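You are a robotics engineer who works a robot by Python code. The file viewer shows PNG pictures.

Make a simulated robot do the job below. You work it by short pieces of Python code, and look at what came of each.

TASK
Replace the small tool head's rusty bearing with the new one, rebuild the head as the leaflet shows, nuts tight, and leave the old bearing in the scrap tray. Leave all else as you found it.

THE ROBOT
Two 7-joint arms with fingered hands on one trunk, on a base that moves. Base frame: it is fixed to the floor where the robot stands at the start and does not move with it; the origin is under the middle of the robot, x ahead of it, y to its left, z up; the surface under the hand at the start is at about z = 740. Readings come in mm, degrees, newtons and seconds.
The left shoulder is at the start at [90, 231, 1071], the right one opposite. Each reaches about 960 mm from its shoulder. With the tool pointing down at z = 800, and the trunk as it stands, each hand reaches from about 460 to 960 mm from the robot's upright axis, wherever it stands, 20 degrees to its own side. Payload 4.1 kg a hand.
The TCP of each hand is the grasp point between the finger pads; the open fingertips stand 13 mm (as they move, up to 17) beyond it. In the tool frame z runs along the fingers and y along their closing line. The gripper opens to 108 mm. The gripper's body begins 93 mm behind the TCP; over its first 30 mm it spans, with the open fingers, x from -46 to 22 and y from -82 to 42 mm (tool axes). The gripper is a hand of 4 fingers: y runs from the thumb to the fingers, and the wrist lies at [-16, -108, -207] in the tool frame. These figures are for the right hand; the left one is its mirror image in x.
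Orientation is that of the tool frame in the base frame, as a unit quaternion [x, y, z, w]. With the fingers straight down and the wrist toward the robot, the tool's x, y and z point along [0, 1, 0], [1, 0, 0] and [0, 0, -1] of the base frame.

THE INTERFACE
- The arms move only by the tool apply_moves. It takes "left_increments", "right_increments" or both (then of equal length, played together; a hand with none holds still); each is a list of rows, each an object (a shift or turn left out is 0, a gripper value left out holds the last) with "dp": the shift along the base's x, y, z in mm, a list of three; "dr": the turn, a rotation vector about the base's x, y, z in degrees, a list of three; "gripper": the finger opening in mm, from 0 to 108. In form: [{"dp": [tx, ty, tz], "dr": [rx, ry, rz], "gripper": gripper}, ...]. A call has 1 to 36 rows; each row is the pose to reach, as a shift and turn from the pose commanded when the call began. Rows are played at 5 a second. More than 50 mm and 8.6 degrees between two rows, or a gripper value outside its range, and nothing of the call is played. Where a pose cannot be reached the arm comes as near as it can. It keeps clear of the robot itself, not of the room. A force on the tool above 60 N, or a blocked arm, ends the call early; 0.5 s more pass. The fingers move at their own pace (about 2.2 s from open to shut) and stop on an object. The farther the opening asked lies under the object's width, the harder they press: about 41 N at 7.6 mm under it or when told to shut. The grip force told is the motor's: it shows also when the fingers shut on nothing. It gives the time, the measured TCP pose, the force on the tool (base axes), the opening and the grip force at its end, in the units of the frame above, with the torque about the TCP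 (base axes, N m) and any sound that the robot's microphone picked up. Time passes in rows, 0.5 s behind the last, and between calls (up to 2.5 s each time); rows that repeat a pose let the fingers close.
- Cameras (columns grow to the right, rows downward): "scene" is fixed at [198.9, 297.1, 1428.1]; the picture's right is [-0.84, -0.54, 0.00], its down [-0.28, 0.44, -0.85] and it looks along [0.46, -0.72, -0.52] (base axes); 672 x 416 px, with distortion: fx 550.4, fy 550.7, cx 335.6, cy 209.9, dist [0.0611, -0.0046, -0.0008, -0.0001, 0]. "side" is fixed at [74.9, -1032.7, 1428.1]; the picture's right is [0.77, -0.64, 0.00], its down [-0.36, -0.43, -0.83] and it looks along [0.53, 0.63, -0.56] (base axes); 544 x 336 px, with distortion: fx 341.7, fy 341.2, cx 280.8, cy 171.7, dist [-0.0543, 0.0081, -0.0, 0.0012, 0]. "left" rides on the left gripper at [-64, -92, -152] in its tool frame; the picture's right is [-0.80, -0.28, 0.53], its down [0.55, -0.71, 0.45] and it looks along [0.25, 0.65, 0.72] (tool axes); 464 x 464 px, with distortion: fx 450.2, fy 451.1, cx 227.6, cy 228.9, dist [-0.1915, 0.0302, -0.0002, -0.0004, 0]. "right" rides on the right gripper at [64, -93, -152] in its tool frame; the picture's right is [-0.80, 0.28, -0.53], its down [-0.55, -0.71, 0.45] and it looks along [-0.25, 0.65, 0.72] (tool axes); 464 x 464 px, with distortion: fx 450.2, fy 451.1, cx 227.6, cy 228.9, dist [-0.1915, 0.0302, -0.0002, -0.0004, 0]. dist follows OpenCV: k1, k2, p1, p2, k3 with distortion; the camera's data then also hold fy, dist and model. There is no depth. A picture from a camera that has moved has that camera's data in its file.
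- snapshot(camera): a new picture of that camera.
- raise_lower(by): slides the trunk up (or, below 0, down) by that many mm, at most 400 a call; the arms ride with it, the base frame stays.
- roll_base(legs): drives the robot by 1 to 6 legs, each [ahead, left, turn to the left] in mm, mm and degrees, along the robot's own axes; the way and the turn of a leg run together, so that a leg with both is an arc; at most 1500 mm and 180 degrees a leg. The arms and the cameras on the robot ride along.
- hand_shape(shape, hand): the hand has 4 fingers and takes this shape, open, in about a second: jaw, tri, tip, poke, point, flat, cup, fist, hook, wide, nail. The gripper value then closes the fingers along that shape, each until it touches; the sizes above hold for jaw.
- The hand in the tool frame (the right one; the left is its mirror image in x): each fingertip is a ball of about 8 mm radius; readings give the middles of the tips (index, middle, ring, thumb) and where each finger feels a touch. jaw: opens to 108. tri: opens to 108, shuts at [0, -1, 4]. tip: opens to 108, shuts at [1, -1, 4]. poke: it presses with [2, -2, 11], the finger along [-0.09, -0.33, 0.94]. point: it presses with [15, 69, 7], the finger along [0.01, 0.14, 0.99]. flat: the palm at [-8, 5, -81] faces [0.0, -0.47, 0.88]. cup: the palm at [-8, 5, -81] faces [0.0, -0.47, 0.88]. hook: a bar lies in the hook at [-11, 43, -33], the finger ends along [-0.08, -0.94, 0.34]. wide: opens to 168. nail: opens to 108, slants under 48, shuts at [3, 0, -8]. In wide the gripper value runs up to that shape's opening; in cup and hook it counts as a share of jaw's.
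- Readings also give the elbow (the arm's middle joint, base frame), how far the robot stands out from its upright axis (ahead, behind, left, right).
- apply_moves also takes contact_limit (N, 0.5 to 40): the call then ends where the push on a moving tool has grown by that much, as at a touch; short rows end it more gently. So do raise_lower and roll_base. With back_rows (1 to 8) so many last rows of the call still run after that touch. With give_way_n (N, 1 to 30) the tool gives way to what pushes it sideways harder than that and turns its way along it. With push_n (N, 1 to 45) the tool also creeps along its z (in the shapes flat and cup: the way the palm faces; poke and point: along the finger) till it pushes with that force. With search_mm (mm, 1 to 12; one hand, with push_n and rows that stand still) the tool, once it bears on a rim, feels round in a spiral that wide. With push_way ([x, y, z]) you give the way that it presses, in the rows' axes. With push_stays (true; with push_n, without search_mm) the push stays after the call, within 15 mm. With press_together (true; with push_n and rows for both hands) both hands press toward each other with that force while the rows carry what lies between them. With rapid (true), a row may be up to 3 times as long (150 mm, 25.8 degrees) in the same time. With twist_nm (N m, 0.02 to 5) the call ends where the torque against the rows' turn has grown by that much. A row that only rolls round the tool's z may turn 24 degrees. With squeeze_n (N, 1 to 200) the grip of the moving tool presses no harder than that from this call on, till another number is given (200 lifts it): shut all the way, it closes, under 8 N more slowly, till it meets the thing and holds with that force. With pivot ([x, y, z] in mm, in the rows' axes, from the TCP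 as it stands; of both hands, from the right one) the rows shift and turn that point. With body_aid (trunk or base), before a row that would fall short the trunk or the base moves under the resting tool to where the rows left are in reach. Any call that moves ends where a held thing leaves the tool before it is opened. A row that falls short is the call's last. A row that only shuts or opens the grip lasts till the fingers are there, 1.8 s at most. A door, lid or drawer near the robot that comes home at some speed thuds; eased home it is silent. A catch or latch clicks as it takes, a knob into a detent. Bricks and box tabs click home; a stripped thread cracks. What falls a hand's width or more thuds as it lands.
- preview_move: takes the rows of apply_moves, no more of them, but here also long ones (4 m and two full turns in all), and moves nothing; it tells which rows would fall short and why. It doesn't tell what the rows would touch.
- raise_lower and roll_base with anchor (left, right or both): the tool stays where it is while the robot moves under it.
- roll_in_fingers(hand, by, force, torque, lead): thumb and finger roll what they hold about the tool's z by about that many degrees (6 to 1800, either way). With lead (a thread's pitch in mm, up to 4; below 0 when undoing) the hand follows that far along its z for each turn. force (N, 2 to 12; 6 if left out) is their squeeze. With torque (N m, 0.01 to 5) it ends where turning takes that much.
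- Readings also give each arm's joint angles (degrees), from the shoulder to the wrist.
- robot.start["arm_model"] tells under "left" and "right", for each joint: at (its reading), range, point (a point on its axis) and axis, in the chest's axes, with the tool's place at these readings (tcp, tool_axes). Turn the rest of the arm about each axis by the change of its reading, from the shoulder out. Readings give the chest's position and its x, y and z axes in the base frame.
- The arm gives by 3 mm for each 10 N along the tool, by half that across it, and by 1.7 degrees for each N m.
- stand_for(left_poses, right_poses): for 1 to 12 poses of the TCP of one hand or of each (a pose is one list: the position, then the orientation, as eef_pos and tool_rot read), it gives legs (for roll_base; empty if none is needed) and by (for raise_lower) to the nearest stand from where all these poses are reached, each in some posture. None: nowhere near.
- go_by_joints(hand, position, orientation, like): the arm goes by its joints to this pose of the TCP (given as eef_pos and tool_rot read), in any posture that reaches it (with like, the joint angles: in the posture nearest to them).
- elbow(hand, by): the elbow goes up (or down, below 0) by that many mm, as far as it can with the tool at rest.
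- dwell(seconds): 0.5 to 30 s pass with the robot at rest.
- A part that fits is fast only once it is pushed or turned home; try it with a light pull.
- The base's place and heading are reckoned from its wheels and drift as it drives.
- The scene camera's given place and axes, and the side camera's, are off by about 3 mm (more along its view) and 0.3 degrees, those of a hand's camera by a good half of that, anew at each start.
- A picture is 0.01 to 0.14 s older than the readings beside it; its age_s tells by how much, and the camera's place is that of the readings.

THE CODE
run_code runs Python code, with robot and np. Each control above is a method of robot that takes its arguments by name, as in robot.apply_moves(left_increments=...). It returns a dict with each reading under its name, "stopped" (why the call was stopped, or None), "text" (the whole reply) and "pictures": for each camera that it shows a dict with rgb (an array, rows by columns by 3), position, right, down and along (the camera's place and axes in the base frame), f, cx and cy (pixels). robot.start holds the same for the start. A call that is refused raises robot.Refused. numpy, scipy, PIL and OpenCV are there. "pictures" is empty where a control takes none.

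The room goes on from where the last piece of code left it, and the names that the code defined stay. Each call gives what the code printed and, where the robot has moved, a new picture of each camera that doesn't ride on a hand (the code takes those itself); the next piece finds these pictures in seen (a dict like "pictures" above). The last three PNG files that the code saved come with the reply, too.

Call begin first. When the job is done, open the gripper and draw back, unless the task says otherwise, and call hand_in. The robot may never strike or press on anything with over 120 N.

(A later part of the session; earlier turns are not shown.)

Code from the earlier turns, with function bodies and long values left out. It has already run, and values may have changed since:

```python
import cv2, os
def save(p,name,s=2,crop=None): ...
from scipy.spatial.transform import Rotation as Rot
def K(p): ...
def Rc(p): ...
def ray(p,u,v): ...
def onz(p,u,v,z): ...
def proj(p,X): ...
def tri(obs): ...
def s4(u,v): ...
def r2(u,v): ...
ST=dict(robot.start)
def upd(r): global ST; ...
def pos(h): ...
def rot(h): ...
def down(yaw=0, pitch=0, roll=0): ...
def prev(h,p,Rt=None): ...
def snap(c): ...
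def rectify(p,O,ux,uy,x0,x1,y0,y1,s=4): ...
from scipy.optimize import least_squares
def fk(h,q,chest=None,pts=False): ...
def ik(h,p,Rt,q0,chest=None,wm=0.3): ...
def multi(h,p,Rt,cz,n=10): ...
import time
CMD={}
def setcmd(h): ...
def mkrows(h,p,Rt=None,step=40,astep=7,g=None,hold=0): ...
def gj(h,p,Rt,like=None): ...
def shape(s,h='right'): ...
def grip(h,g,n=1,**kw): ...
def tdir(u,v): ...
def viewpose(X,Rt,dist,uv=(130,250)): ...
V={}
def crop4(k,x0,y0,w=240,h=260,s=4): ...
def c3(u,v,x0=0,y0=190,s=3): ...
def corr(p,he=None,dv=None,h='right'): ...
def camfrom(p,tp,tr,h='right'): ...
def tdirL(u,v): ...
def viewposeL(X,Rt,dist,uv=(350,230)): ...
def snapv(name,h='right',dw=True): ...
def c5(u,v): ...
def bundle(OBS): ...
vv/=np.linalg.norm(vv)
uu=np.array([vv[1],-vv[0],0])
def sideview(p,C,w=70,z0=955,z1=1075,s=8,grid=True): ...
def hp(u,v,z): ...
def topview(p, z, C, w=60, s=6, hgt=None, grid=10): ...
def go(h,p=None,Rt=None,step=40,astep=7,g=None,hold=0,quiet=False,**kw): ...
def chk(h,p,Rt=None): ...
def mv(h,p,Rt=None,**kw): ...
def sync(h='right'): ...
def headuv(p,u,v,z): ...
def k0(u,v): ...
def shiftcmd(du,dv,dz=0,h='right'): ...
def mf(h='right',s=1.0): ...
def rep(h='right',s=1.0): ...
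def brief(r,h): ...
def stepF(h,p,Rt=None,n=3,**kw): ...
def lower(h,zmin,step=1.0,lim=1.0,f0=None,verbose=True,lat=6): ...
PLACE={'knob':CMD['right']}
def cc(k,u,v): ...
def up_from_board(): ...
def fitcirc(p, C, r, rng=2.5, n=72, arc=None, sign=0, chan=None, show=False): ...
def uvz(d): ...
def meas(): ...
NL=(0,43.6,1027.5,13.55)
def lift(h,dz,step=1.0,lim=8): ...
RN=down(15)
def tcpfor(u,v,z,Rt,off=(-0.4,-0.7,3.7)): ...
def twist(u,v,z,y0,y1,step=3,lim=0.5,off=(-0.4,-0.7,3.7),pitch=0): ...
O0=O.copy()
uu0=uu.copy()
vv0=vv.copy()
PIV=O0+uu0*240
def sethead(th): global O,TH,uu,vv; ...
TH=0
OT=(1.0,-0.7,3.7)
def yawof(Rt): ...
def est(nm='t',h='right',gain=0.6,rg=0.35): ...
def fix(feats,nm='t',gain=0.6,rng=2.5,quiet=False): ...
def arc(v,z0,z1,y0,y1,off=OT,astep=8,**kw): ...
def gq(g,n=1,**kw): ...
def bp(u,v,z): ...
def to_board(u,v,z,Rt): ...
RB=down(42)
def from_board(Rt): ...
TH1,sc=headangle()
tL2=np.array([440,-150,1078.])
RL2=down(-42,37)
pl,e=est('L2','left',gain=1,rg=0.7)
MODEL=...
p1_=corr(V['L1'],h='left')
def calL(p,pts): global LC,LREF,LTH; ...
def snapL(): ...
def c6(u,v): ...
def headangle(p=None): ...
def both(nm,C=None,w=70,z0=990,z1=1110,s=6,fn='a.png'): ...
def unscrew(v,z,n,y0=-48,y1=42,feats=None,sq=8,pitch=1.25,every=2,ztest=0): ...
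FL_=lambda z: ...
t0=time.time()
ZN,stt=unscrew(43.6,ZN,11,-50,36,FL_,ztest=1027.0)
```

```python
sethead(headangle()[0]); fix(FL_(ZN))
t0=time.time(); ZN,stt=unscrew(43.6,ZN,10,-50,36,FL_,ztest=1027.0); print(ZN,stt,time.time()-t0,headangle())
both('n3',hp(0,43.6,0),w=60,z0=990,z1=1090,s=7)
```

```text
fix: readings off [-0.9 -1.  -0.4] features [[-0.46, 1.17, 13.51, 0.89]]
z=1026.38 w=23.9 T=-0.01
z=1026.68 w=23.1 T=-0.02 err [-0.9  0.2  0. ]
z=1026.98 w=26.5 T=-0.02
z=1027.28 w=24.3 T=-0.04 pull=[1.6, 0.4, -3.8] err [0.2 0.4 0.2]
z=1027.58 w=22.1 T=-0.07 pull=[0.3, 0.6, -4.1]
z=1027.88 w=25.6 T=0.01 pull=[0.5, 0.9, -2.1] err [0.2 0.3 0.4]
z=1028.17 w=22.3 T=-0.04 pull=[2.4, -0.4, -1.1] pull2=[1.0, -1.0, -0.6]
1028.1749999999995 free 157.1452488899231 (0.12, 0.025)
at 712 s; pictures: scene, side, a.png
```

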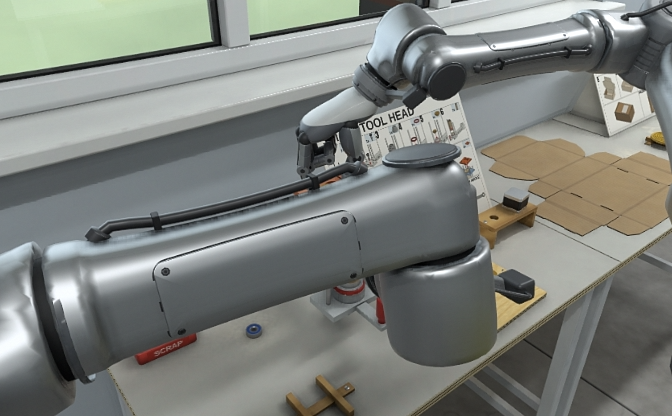

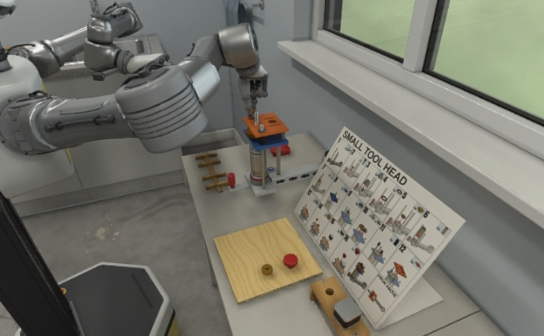

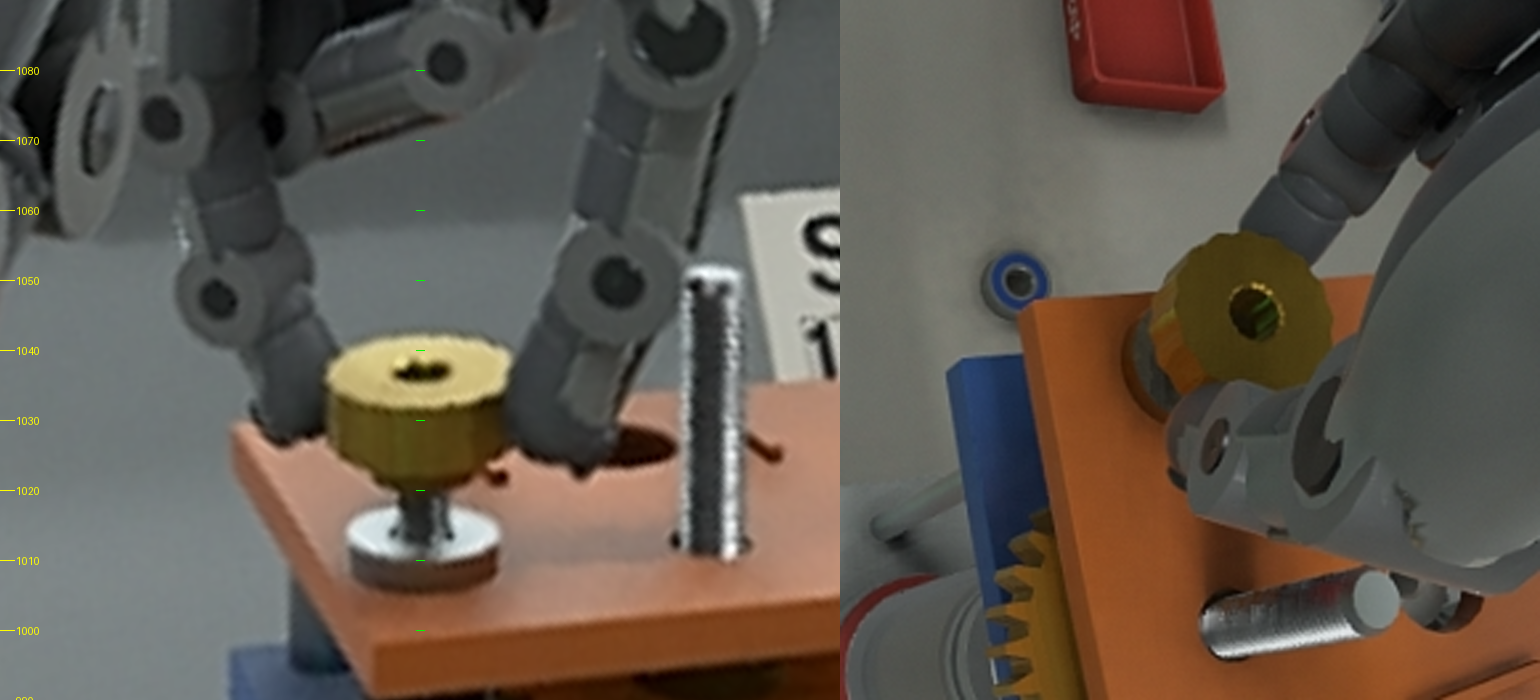

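```python
P0=CMD['right'][0].copy()
go('right',P0+[0,0,14],step=2,quiet=True,contact_limit=4); rep()
go('right',P0+[0,0,50],step=10,quiet=True); rep(); snapv('nL_held')
def place(name,u,v,zc,Rt,gopen,lim=0.9):
    to_board(u,v,zc+25,Rt); pc,e=est(gain=1)
    go('right',bp(u,v,zc+4),Rt,step=6,quiet=True,contact_limit=2); pc,e=est()
    ok=lower('right',zc-5,1.0,lim); snapv(name+'_down')
    if not ok: print('no contact'); return
    PLACE[name]=CMD['right']; gq(gopen,1); snapv(name+'_rel')
    go('right',bp(u,v,zc+35),Rt,step=10,quiet=True); snapv(name+'_board')
    save(np.hstack([V[name+k]['rgb'][200:464,60:324] for k in ('_down','_rel','_board')]),'b.png',2)
place('nL',-138,-290,767,RB,42)
```

```text
meanF uvz [0.03, 0.16, -0.47] w 21.9 gf 3.7 touch [[1.0, 12.4, 5.0], None, None, [1.8, -15.2, 3.0]]
meanF uvz [-0.06, -0.0, -0.48] w 23.3 gf 3.4 touch [[2.2, 12.5, 5.4], None, None, [0.7, -14.3, 3.0]]
f0 -0.42 769.4:(0.0,-0.1,-0.3) 768.4:(-0.0,0.2,-0.2) 767.4:(-0.3,-0.1,-0.7) 766.4:(0.2,0.4,0.0) 765.4:(-0.2,0.3,0.5) 764.4:(0.4,-0.1,1.3)
at 741 s; pictures: scene, side, b.png
```

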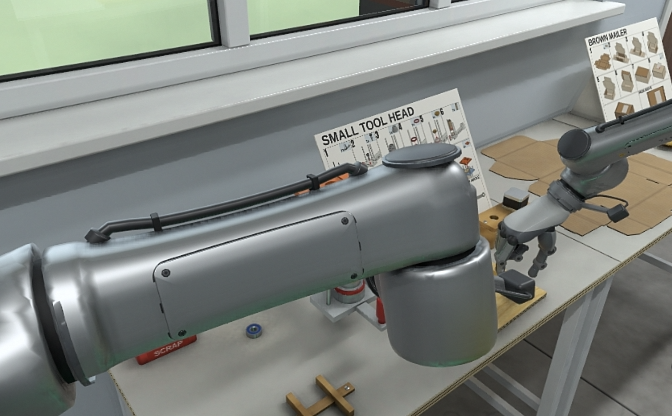

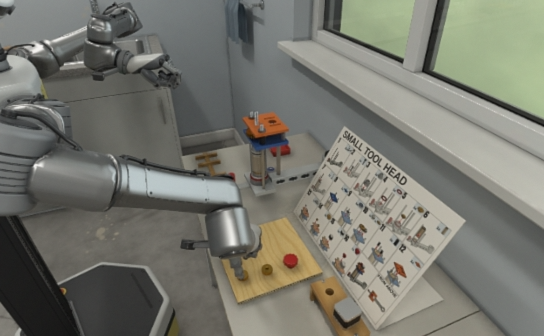

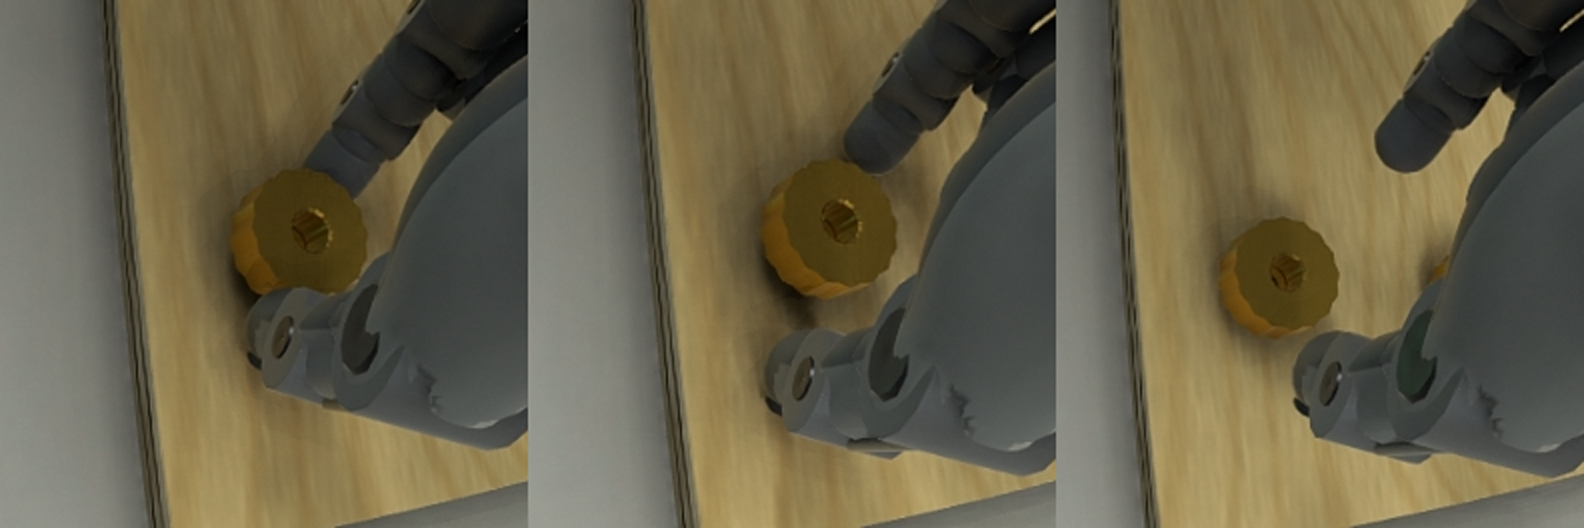

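```python
RW=down(5)
from_board(RW); shape('nail'); sethead(headangle()[0])
ON=(0.6,-0.5,0)
mv('right',tcpfor(0,-43.6,1070,RW,ON),RW,g=33,hold=3,quiet=True)
WR=(0,-43.6,1012.5,11.0);WL=(0,43.6,1012.5,11.0); MH=(45,0,1008.3,12.0)
pc,e=est(gain=1)
save(np.hstack([topview(pc,1012.5,hp(10,0,0),65,6),topview(pc,1029.6,hp(10,0,0),65,6)]),'b.png',1)
for f in (WR,WL,MH,(0,-43.6,1029.6,3),(0,43.6,1029.6,3)): print(f,np.round(fitcirc(pc,hp(*f[:3]),f[3],1.5),2).tolist())
both('w0',hp(0,-43.6,0),w=60,z0=990,z1=1090,s=7); print(ST['right_fingertips'])
```

```text
nail 99.8 [[0.0, 60.9, 3.6], [-9.0, -3.8, -51.4], [-26.5, -8.0, -59.6], [-6.7, -60.2, 1.5]] None
(0, -43.6, 1012.5, 11.0) [-0.07, -44.18, 11.01, 0.9]
(0, 43.6, 1012.5, 11.0) [0.37, 44.17, 11.02, 0.79]
(45, 0, 1008.3, 12.0) [45.12, -0.01, 11.79, 0.88]
(0, -43.6, 1029.6, 3) [-0.7, -43.81, 2.93, 0.75]
(0, 43.6, 1029.6, 3) [0.03, 44.06, 2.94, 0.71]
[[0.8, 23.6, -6.9], [-9.8, -3.4, -51.2], [-26.2, -7.9, -60.3], [-0.6, -24.7, -9.3]]
at 749 s; pictures: scene, side, b.png, a.png
```

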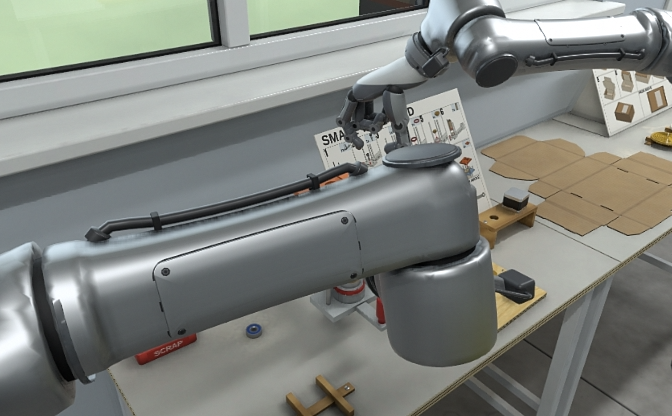

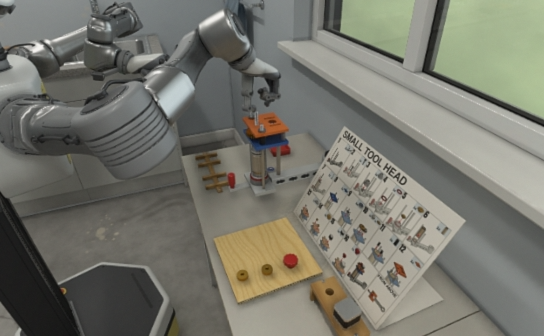

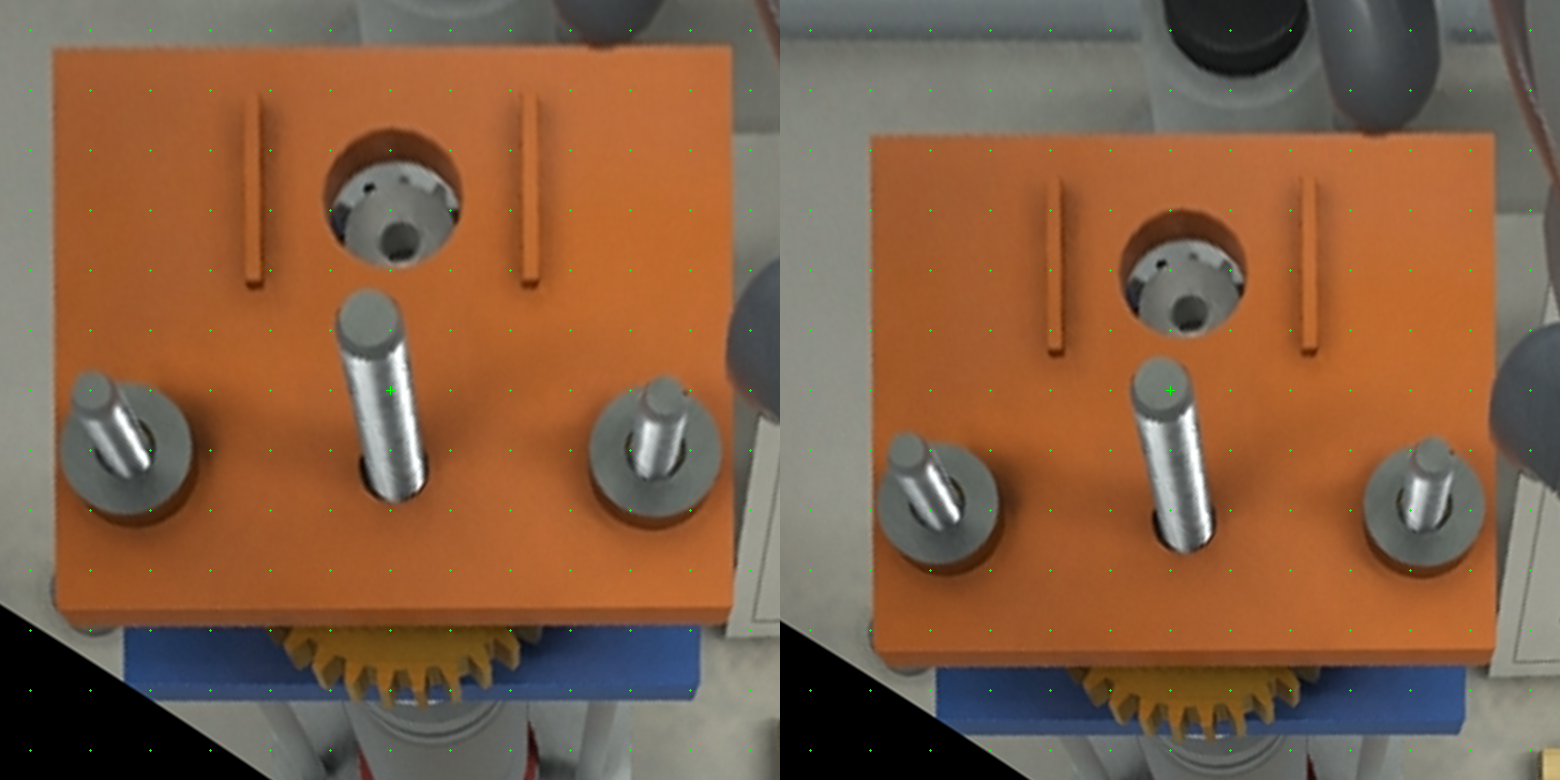

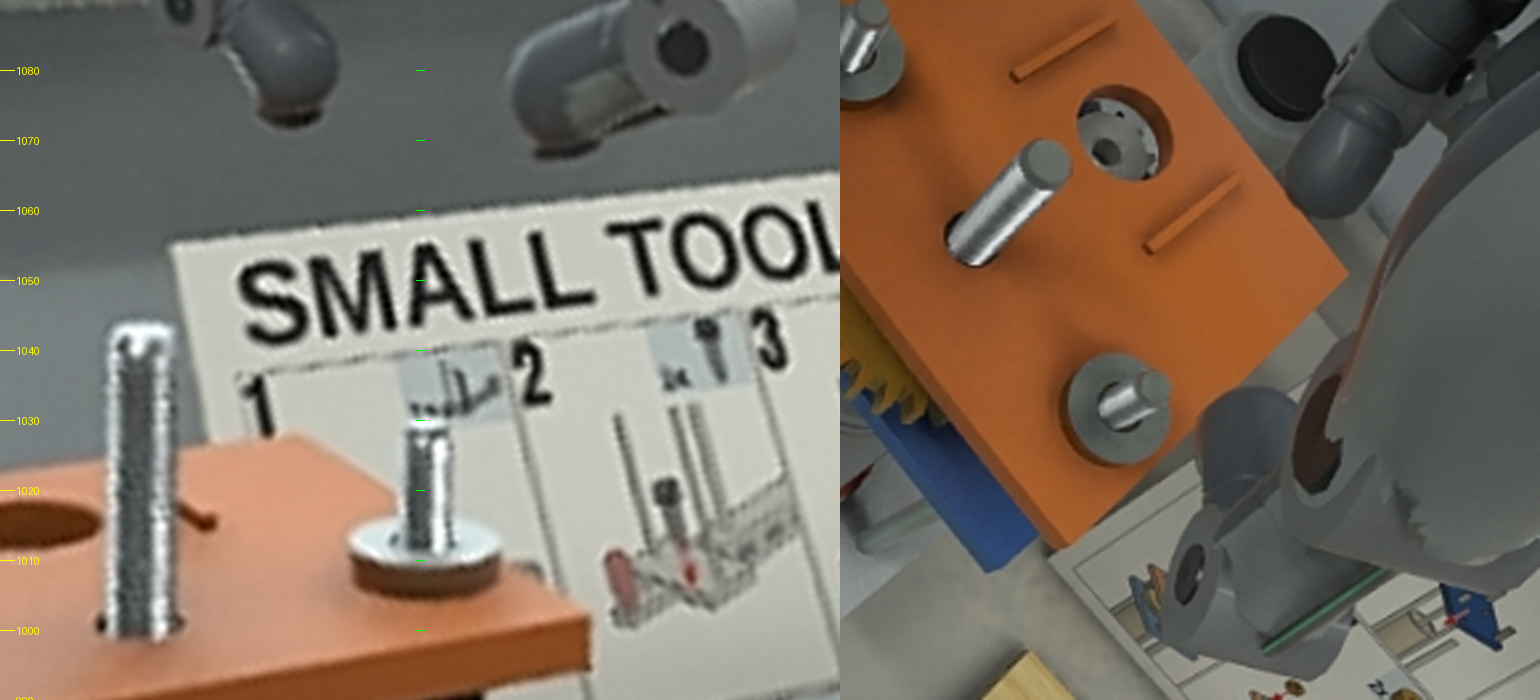

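```python
WR=(0,-44,1012.5,11.0);WL=(0,44,1012.5,11.0); MH=(45,0,1008.3,11.8)
pc=fix([WR,WL,MH],gain=0.3)
go('right',tcpfor(0,-44,1036,RW,ON),RW,step=12,quiet=True); pc=fix([WR,WL,MH])
go('right',tcpfor(0,-44,1014,RW,ON),RW,step=6,quiet=True,contact_limit=3); pc=fix([WR])
go('right',tcpfor(0,-44,1012,RW,ON),RW,quiet=True)
lower('right',1003,1.0,1.5)
both('w1',hp(0,-43.6,0),w=45,z0=990,z1=1060,s=9); print(ST['right_fingertips'],ST['right_touch'] if 'right_touch' in ST['text'] else None)
```

```text
fix: readings off [ 0.   0.2 -0. ] features [[-0.04, -0.16, 11.02, 0.92], [0.29, 0.23, 11.04, 0.75], [0.1, 0.1, 11.79, 0.88]]
fix: readings off [ 2.4 -0.2 -1.6] features [[0.11, 0.74, 11.0, 0.75], [-0.01, 1.24, 11.05, 0.79], [0.06, 1.23, 11.79, 0.83]]
fix: readings off [ 0.4  0.8 -0.2] features [[0.34, -0.3, 10.96, 0.69]]
f0 -0.15 1011.0:(0.1,0.2,-0.0) 1010.0:(-0.3,-0.3,-0.1) 1009.0:(0.1,0.2,0.6) 1008.0:(-0.4,-0.5,1.6)
[[0.9, 23.8, -8.3], [-9.8, -3.4, -51.2], [-26.2, -7.9, -60.3], [-0.6, -24.7, -9.3]] [[4.1, 21.9, 1.3], None, None, None]
at 758 s; pictures: scene, side, a.png
```

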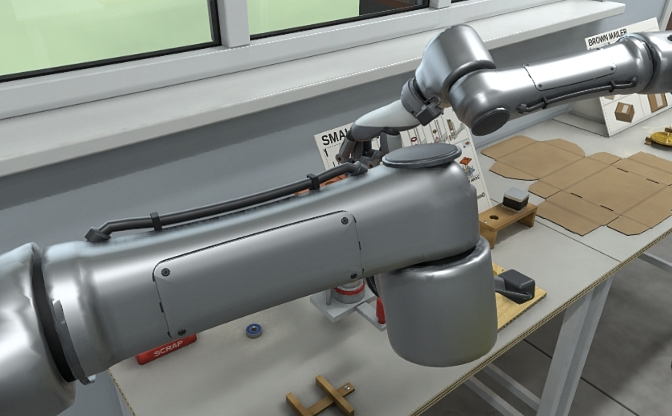

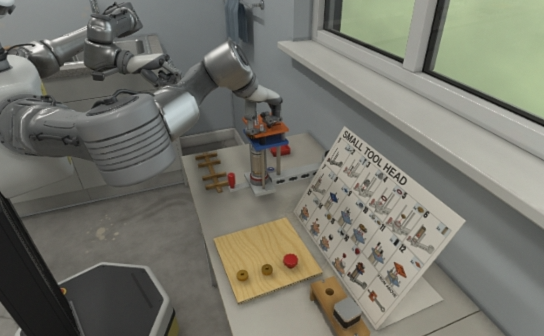

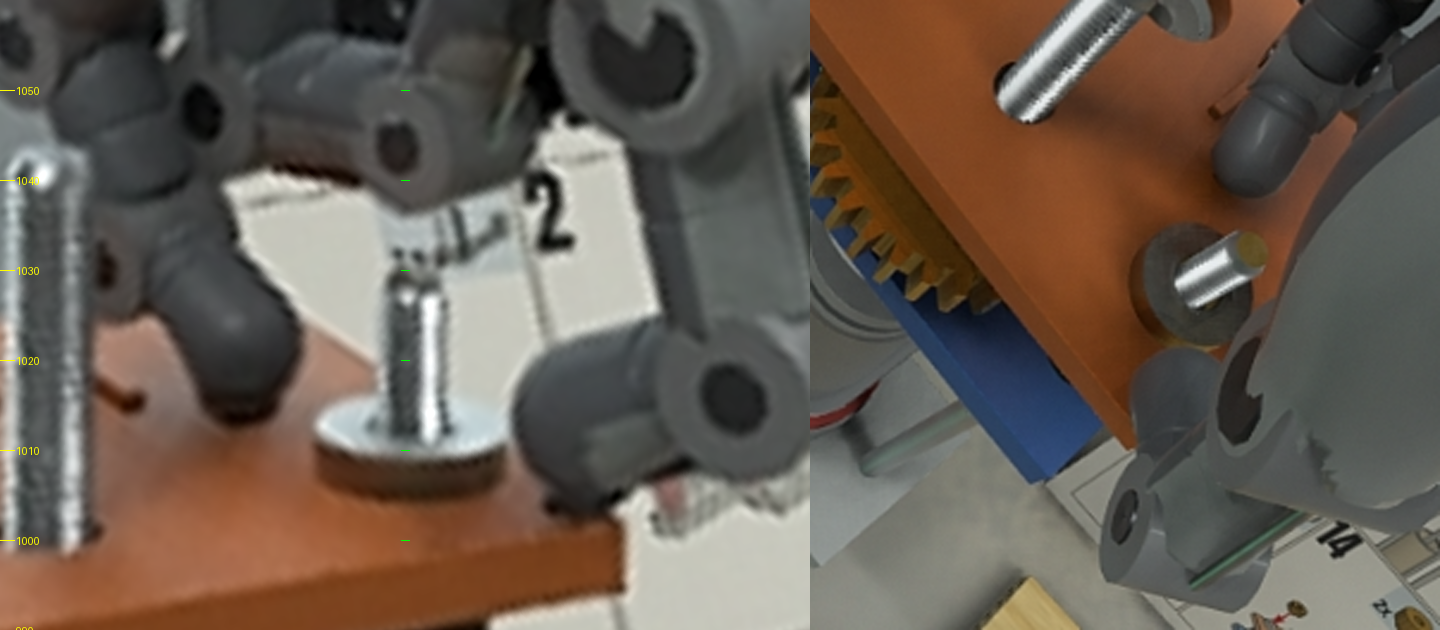

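```python
def nailgrip(sq=5):
    P0,Rq=CMD['right']
    r=upd(robot.apply_moves(right_increments=[{'gripper':0.0}]*8,squeeze_n=sq,push_n=3)); brief(r,'right')
    CMD['right']=(np.array([P0[0],P0[1],pos('right')[2]-0.5]),Rq); print(r['right_fingertips'],r.get('right_touch')); rep()
nailgrip()
lift('right',5,1,4); rep()
both('w2',hp(0,-43.6,0),w=45,z0=990,z1=1060,s=9)
```

```text
t=761.3 stop=None pos=[ 558.3 -378.9 1006.9] F=[-0.5  0.6  3.9] T=[-0.05, -0.01, 0.02] w=17.8 gf=5.1 | 
[[1.2, 13.7, -9.5], [-8.7, -2.6, -62.1], [-27.3, -6.5, -70.5], [0.9, -17.1, -9.7]] [[0.9, 9.8, -2.0], None, None, [1.6, -11.5, -3.6]]
meanF uvz [-1.16, -0.27, 3.23] w 17.8 gf 4.8 touch [[0.6, 9.1, -3.1], None, None, [1.6, -11.7, -3.3]]
1007.4:(-0.6,0.2,1.6) 1008.4:(-0.5,-0.5,-0.3) 1009.4:(-1.3,-0.8,-0.7) 1010.4:(0.1,0.1,-0.3) 1011.4:(0.1,-0.3,-0.2)
meanF uvz [-0.66, -0.44, -0.25] w 12.9 gf 3.2 touch [[0.7, 10.3, -0.3], None, None, [3.2, -11.1, 0.2]]
at 770 s; pictures: scene, side, a.png
```

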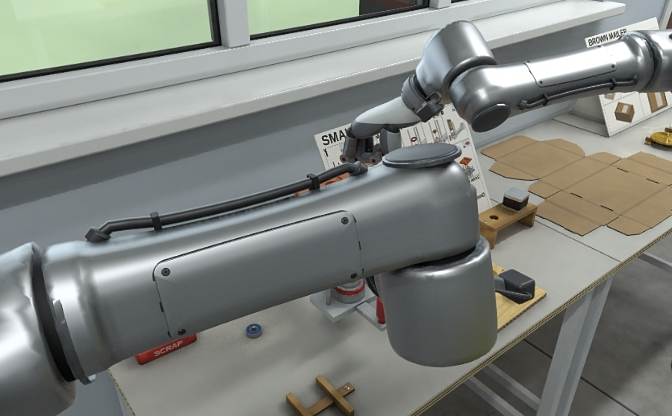

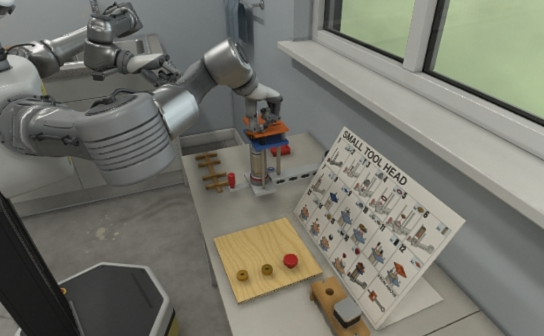

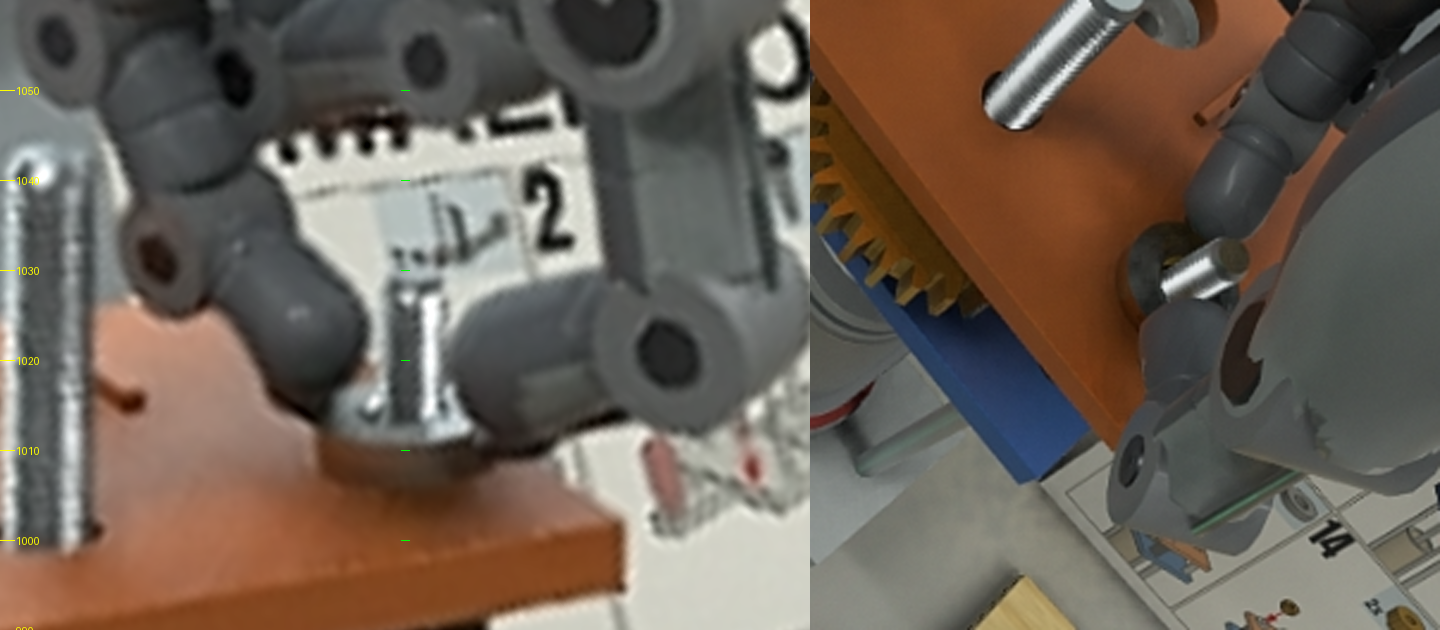

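```python
go('right',CMD['right'][0]-uu*0.6-vv*0.4,quiet=True); rep()
for i in range(4):
    go('right',CMD['right'][0]+[0,0,2.5],quiet=True); rep()
both('w3',hp(0,-43.6,0),w=45,z0=990,z1=1060,s=9); print(ST['right_fingertips'])
```

```text
meanF uvz [-0.15, -0.04, 0.2] w 13.8 gf 2.5 touch [[1.5, 10.4, 0.1], None, None, [-1.1, -10.8, -1.0]]
meanF uvz [-0.08, -0.01, -0.11] w 13.2 gf 3.0 touch [[1.6, 9.8, -0.7], None, None, [-0.5, -10.7, 0.8]]
meanF uvz [0.12, 0.19, -0.25] w 13.9 gf 3.1 touch [[0.9, 10.2, 0.4], None, None, [-0.8, -11.0, -1.4]]
meanF uvz [-0.07, -0.04, 0.06] w 13.5 gf 3.2 touch [[1.2, 10.3, -0.3], None, None, [-1.4, -11.0, -1.1]]
meanF uvz [0.15, -0.11, 0.06] w 13.9 gf 2.8 touch [[1.3, 9.5, 0.6], None, None, [-0.8, -11.0, -0.3]]
[[2.8, 12.6, -7.9], [-9.2, -2.3, -58.2], [-27.1, -7.1, -66.6], [1.1, -15.4, -8.8]]
at 779 s; pictures: scene, side, a.png
```

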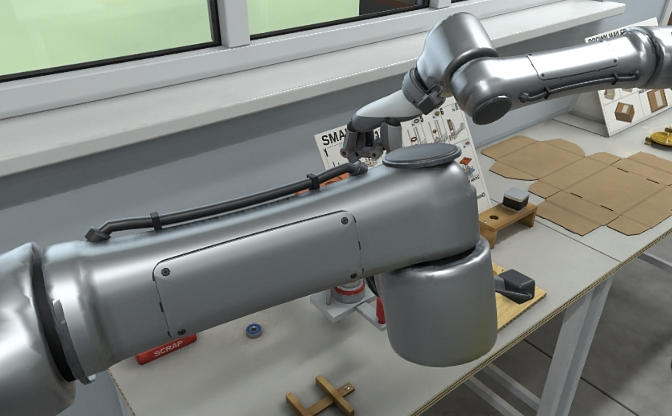

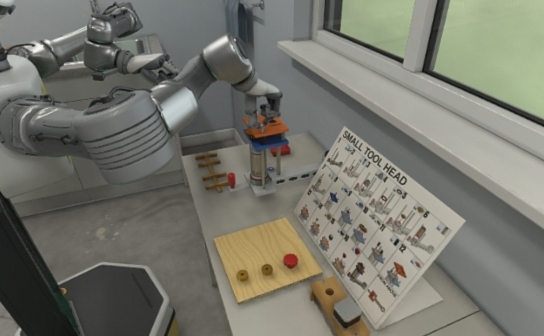

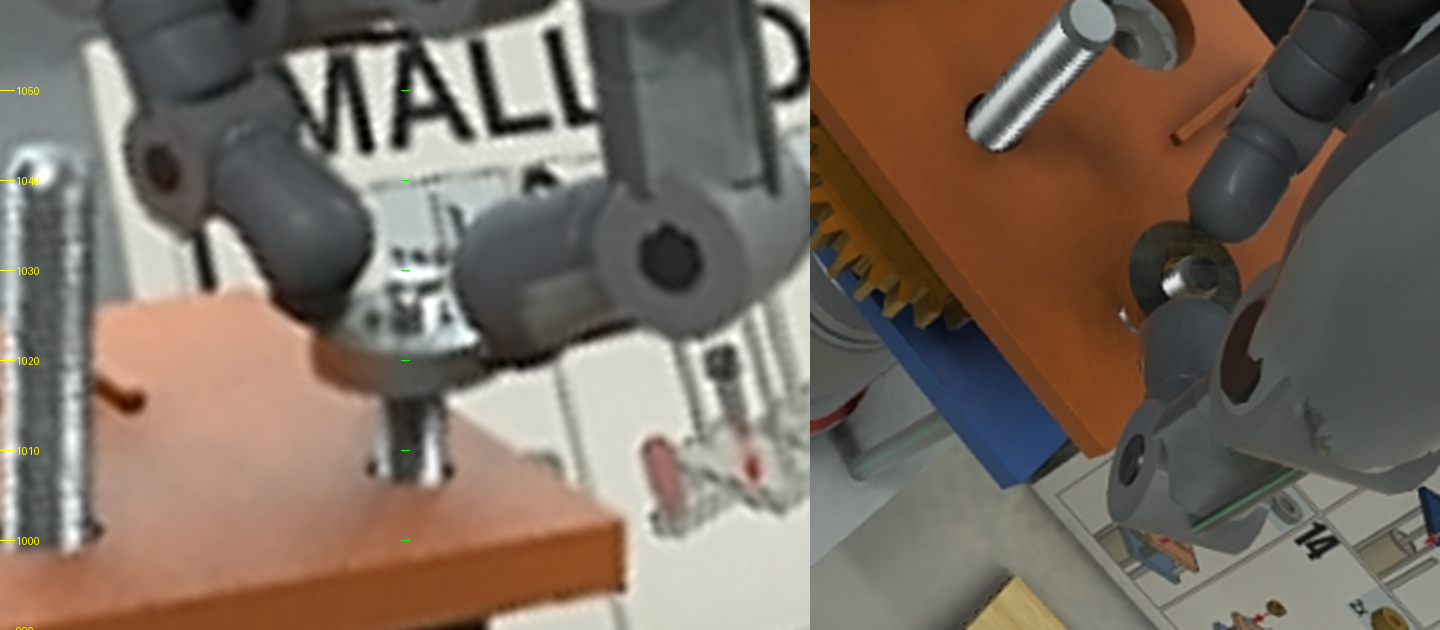

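```python
robot.dwell(seconds=6); rep(); snapv('t')
a=V['w3']['rgb'][270:340,160:235].astype(float); b=V['t']['rgb'][270:340,160:235].astype(float); print('image change',np.abs(a-b).mean())
save(np.hstack([V[k]['rgb'][260:360,150:250] for k in ('w3','t')]),'a.png',6)
```

```text
meanF uvz [0.03, -0.23, -0.13] w 13.5 gf 3.4 touch [[0.7, 9.8, 0.5], None, None, [-0.8, -10.7, -0.5]]
image change 7.88463492063492
at 786 s; pictures: scene, side, a.png
```

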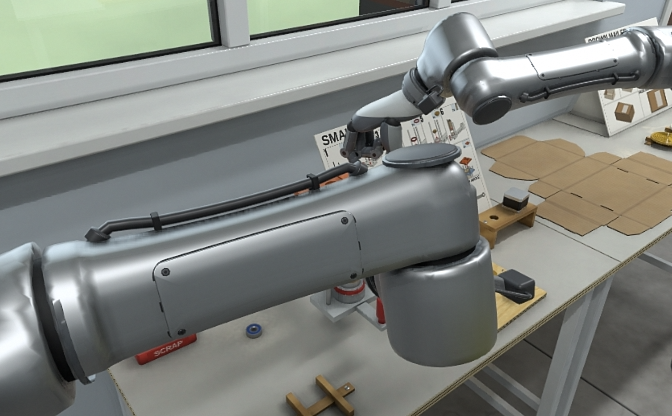

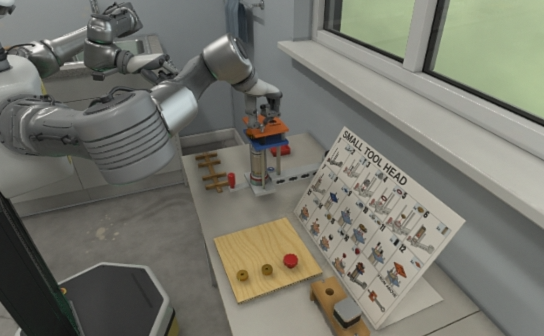

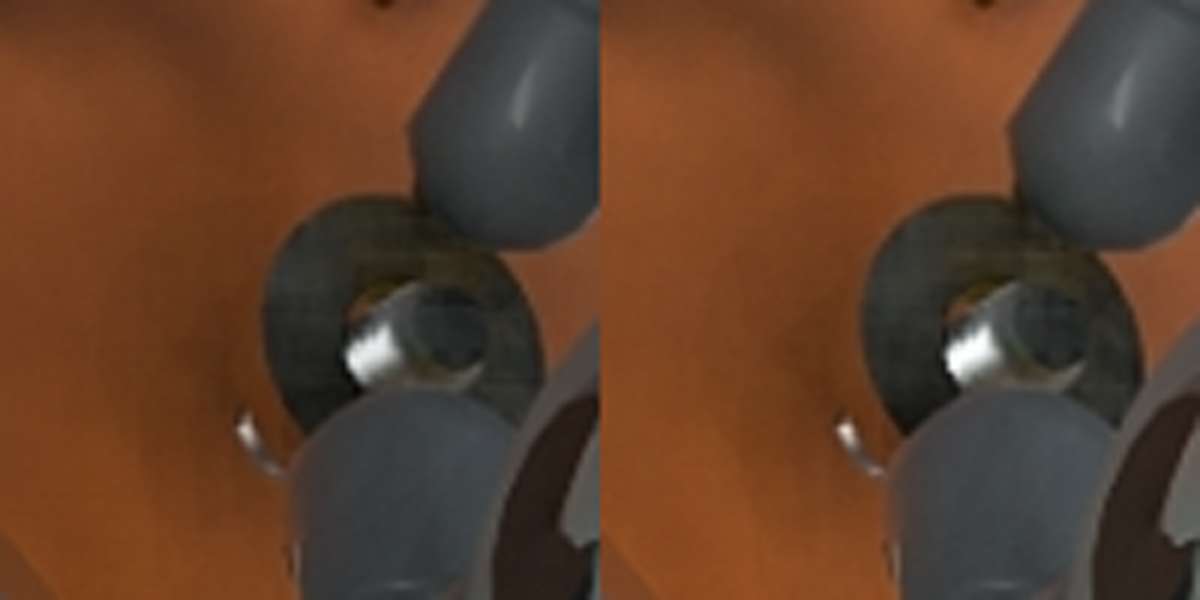

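```python
P0=CMD['right'][0].copy()
go('right',P0+[0,0,16],step=2,quiet=True,contact_limit=3); rep()
go('right',P0+[0,0,45],step=8,quiet=True); rep(); both('wR_held',hp(0,-43.6,0),w=45,z0=1020,z1=1090,s=9)
def to_board(u,v,z,Rt,sp=25):
    p=CMD['right'][0].copy(); p[2]=max(p[2],1085); mv('right',p,quiet=True,step=sp*0.6)
    mv('right',bp(-40,-170,1075),Rt,quiet=True,step=sp)
    mv('right',bp(u,v,930),Rt,quiet=True,step=sp)
    mv('right',bp(u,v,z),Rt,step=sp*0.8,hold=1,quiet=True)
place('wR',-80,-215,756,RW,33,lim=1.5)
```

```text
meanF uvz [0.03, 0.04, -0.01] w 13.7 gf 3.0 touch [[2.0, 9.7, 0.1], None, None, [0.7, -10.5, -0.7]]
meanF uvz [0.11, -0.01, -0.09] w 13.6 gf 2.6 touch [[0.8, 9.3, 0.5], None, None, [-0.8, -11.1, -1.1]]
f0 0.09 759.4:(-0.0,0.4,-0.2) 758.4:(0.1,-0.3,-0.5) 757.4:(-0.0,0.4,0.2) 756.4:(-0.0,-0.2,0.2) 755.4:(-0.2,0.1,-0.5) 754.4:(-0.4,0.1,0.6) 753.4:(-0.4,-0.3,2.0)
at 816 s; pictures: scene, side, a.png, b.png
```

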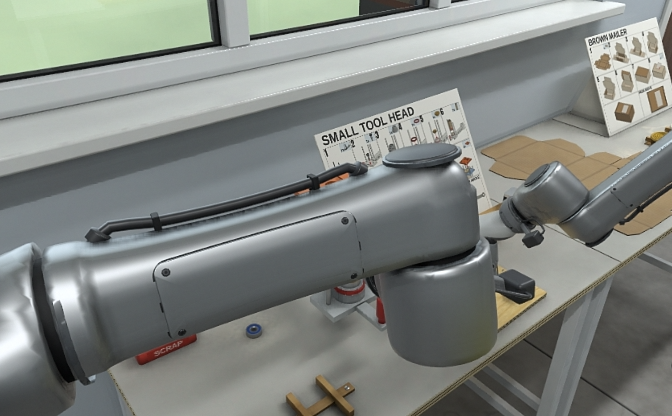

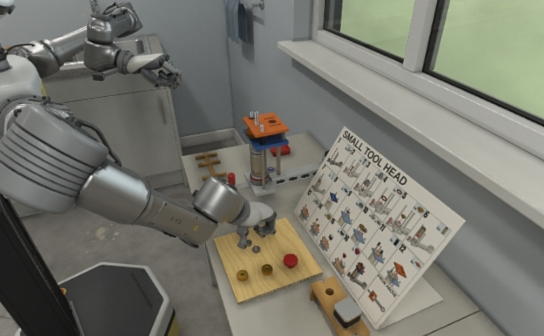

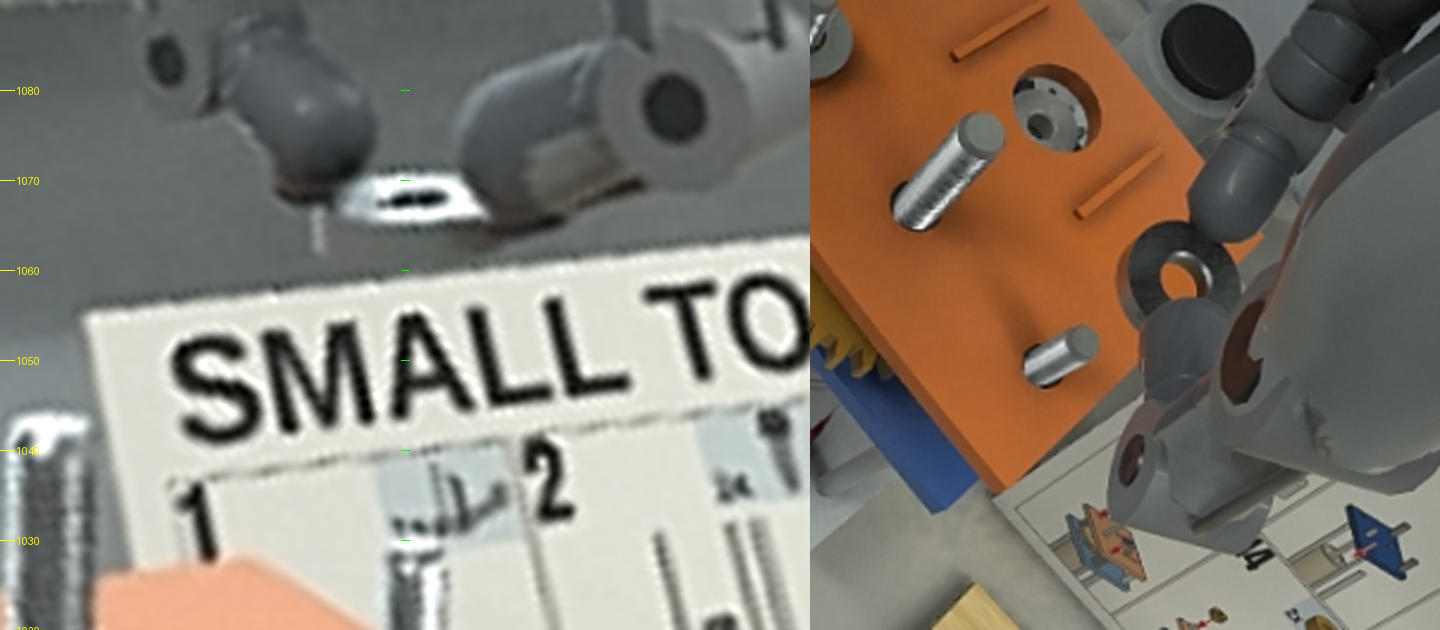

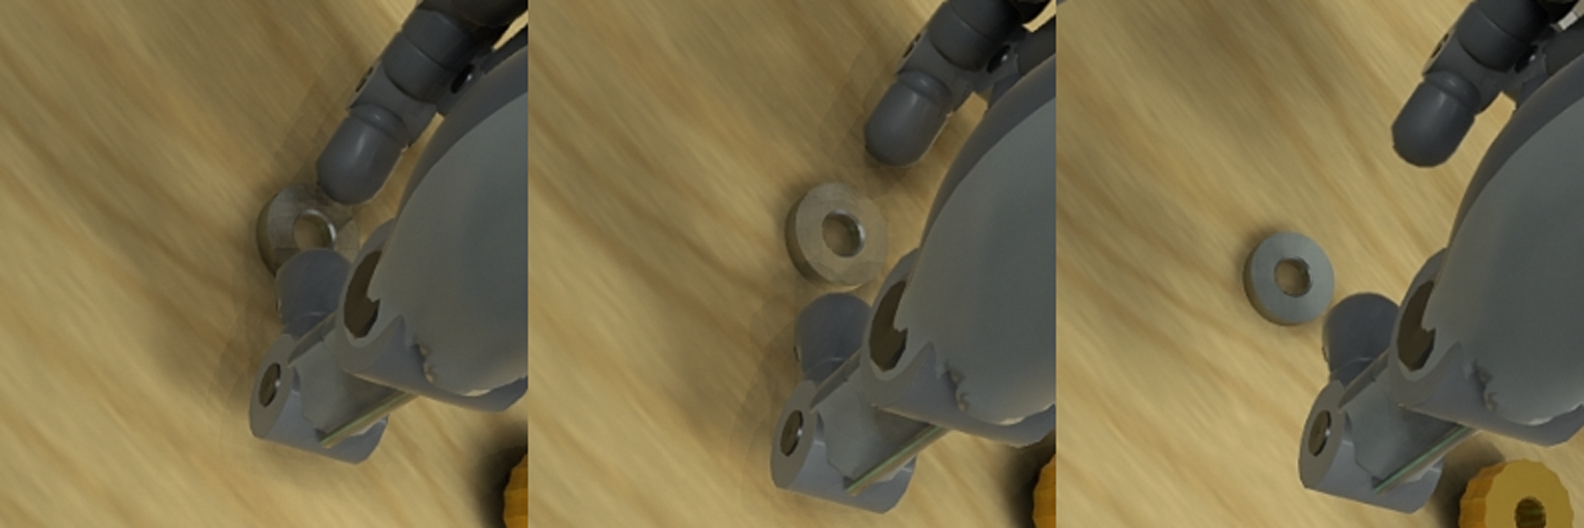

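```python
RW=down(8)
from_board(RW); sethead(headangle()[0]); print(TH)
mv('right',tcpfor(0,0,1095,RW,ON),RW,g=32,quiet=True)
mv('right',tcpfor(0,44,1070,RW,ON),RW,quiet=True)
pc=fix([WL],gain=1)
go('right',tcpfor(0,44,1036,RW,ON),RW,step=12,quiet=True); pc=fix([WL])
go('right',tcpfor(0,44,1015,RW,ON),RW,step=6,quiet=True,contact_limit=3); pc=fix([WL])
go('right',tcpfor(0,44,1012,RW,ON),RW,quiet=True)
lower('right',1003,1.0,1.5)
both('w1',hp(0,44,0),w=45,z0=990,z1=1060,s=9,fn='b.png')
nailgrip(4)
lift('right',5,1,4); rep()
both('w2',hp(0,44,0),w=45,z0=990,z1=1060,s=9)
```

```text
0.16
fix: readings off [0.7 1.7 0.6] features [[0.5, 1.15, 11.03, 0.76]]
fix: readings off [-1.  -1.4 -0.4] features [[1.07, 0.94, 11.04, 0.76]]
fix: readings off [ 0.3  0.3 -0.7] features [[0.07, -0.02, 10.95, 0.68]]
f0 -0.09 1011.0:(-0.2,-0.3,-0.2) 1010.0:(0.1,-0.1,0.1) 1009.0:(-0.0,0.5,0.1) 1008.0:(0.1,-0.0,0.6) 1007.0:(0.2,0.6,1.7)
t=836.4 stop=None pos=[ 585.9 -295.1 1009.7] F=[ 0.1 -0.8  3.5] T=[0.02, 0.03, 0.01] w=13.9 gf=4.4 | 
[[2.4, 13.8, -7.5], [-9.3, -3.8, -58.4], [-27.5, -7.5, -67.5], [1.5, -16.2, -9.3]] [[0.2, 9.8, -1.8], None, None, [2.0, -10.9, -2.5]]
meanF uvz [-0.61, -0.66, 3.28] w 13.9 gf 3.9 touch [[0.6, 9.7, -1.8], None, None, [0.2, -10.9, -1.7]]
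1010.2:(-1.4,-0.1,1.9) 1011.2:(-0.9,-0.8,0.5) 1012.2:(-1.5,-0.9,-0.6) 1013.2:(-1.6,-0.4,-0.3) 1014.2:(-1.8,-0.7,-0.6)
meanF uvz [-1.61, -0.54, -0.32] w 12.9 gf 2.7 touch [[0.0, 11.1, 0.3], None, None, [0.0, -10.6, 0.0]]
at 844 s; pictures: scene, side, b.png, a.png
```

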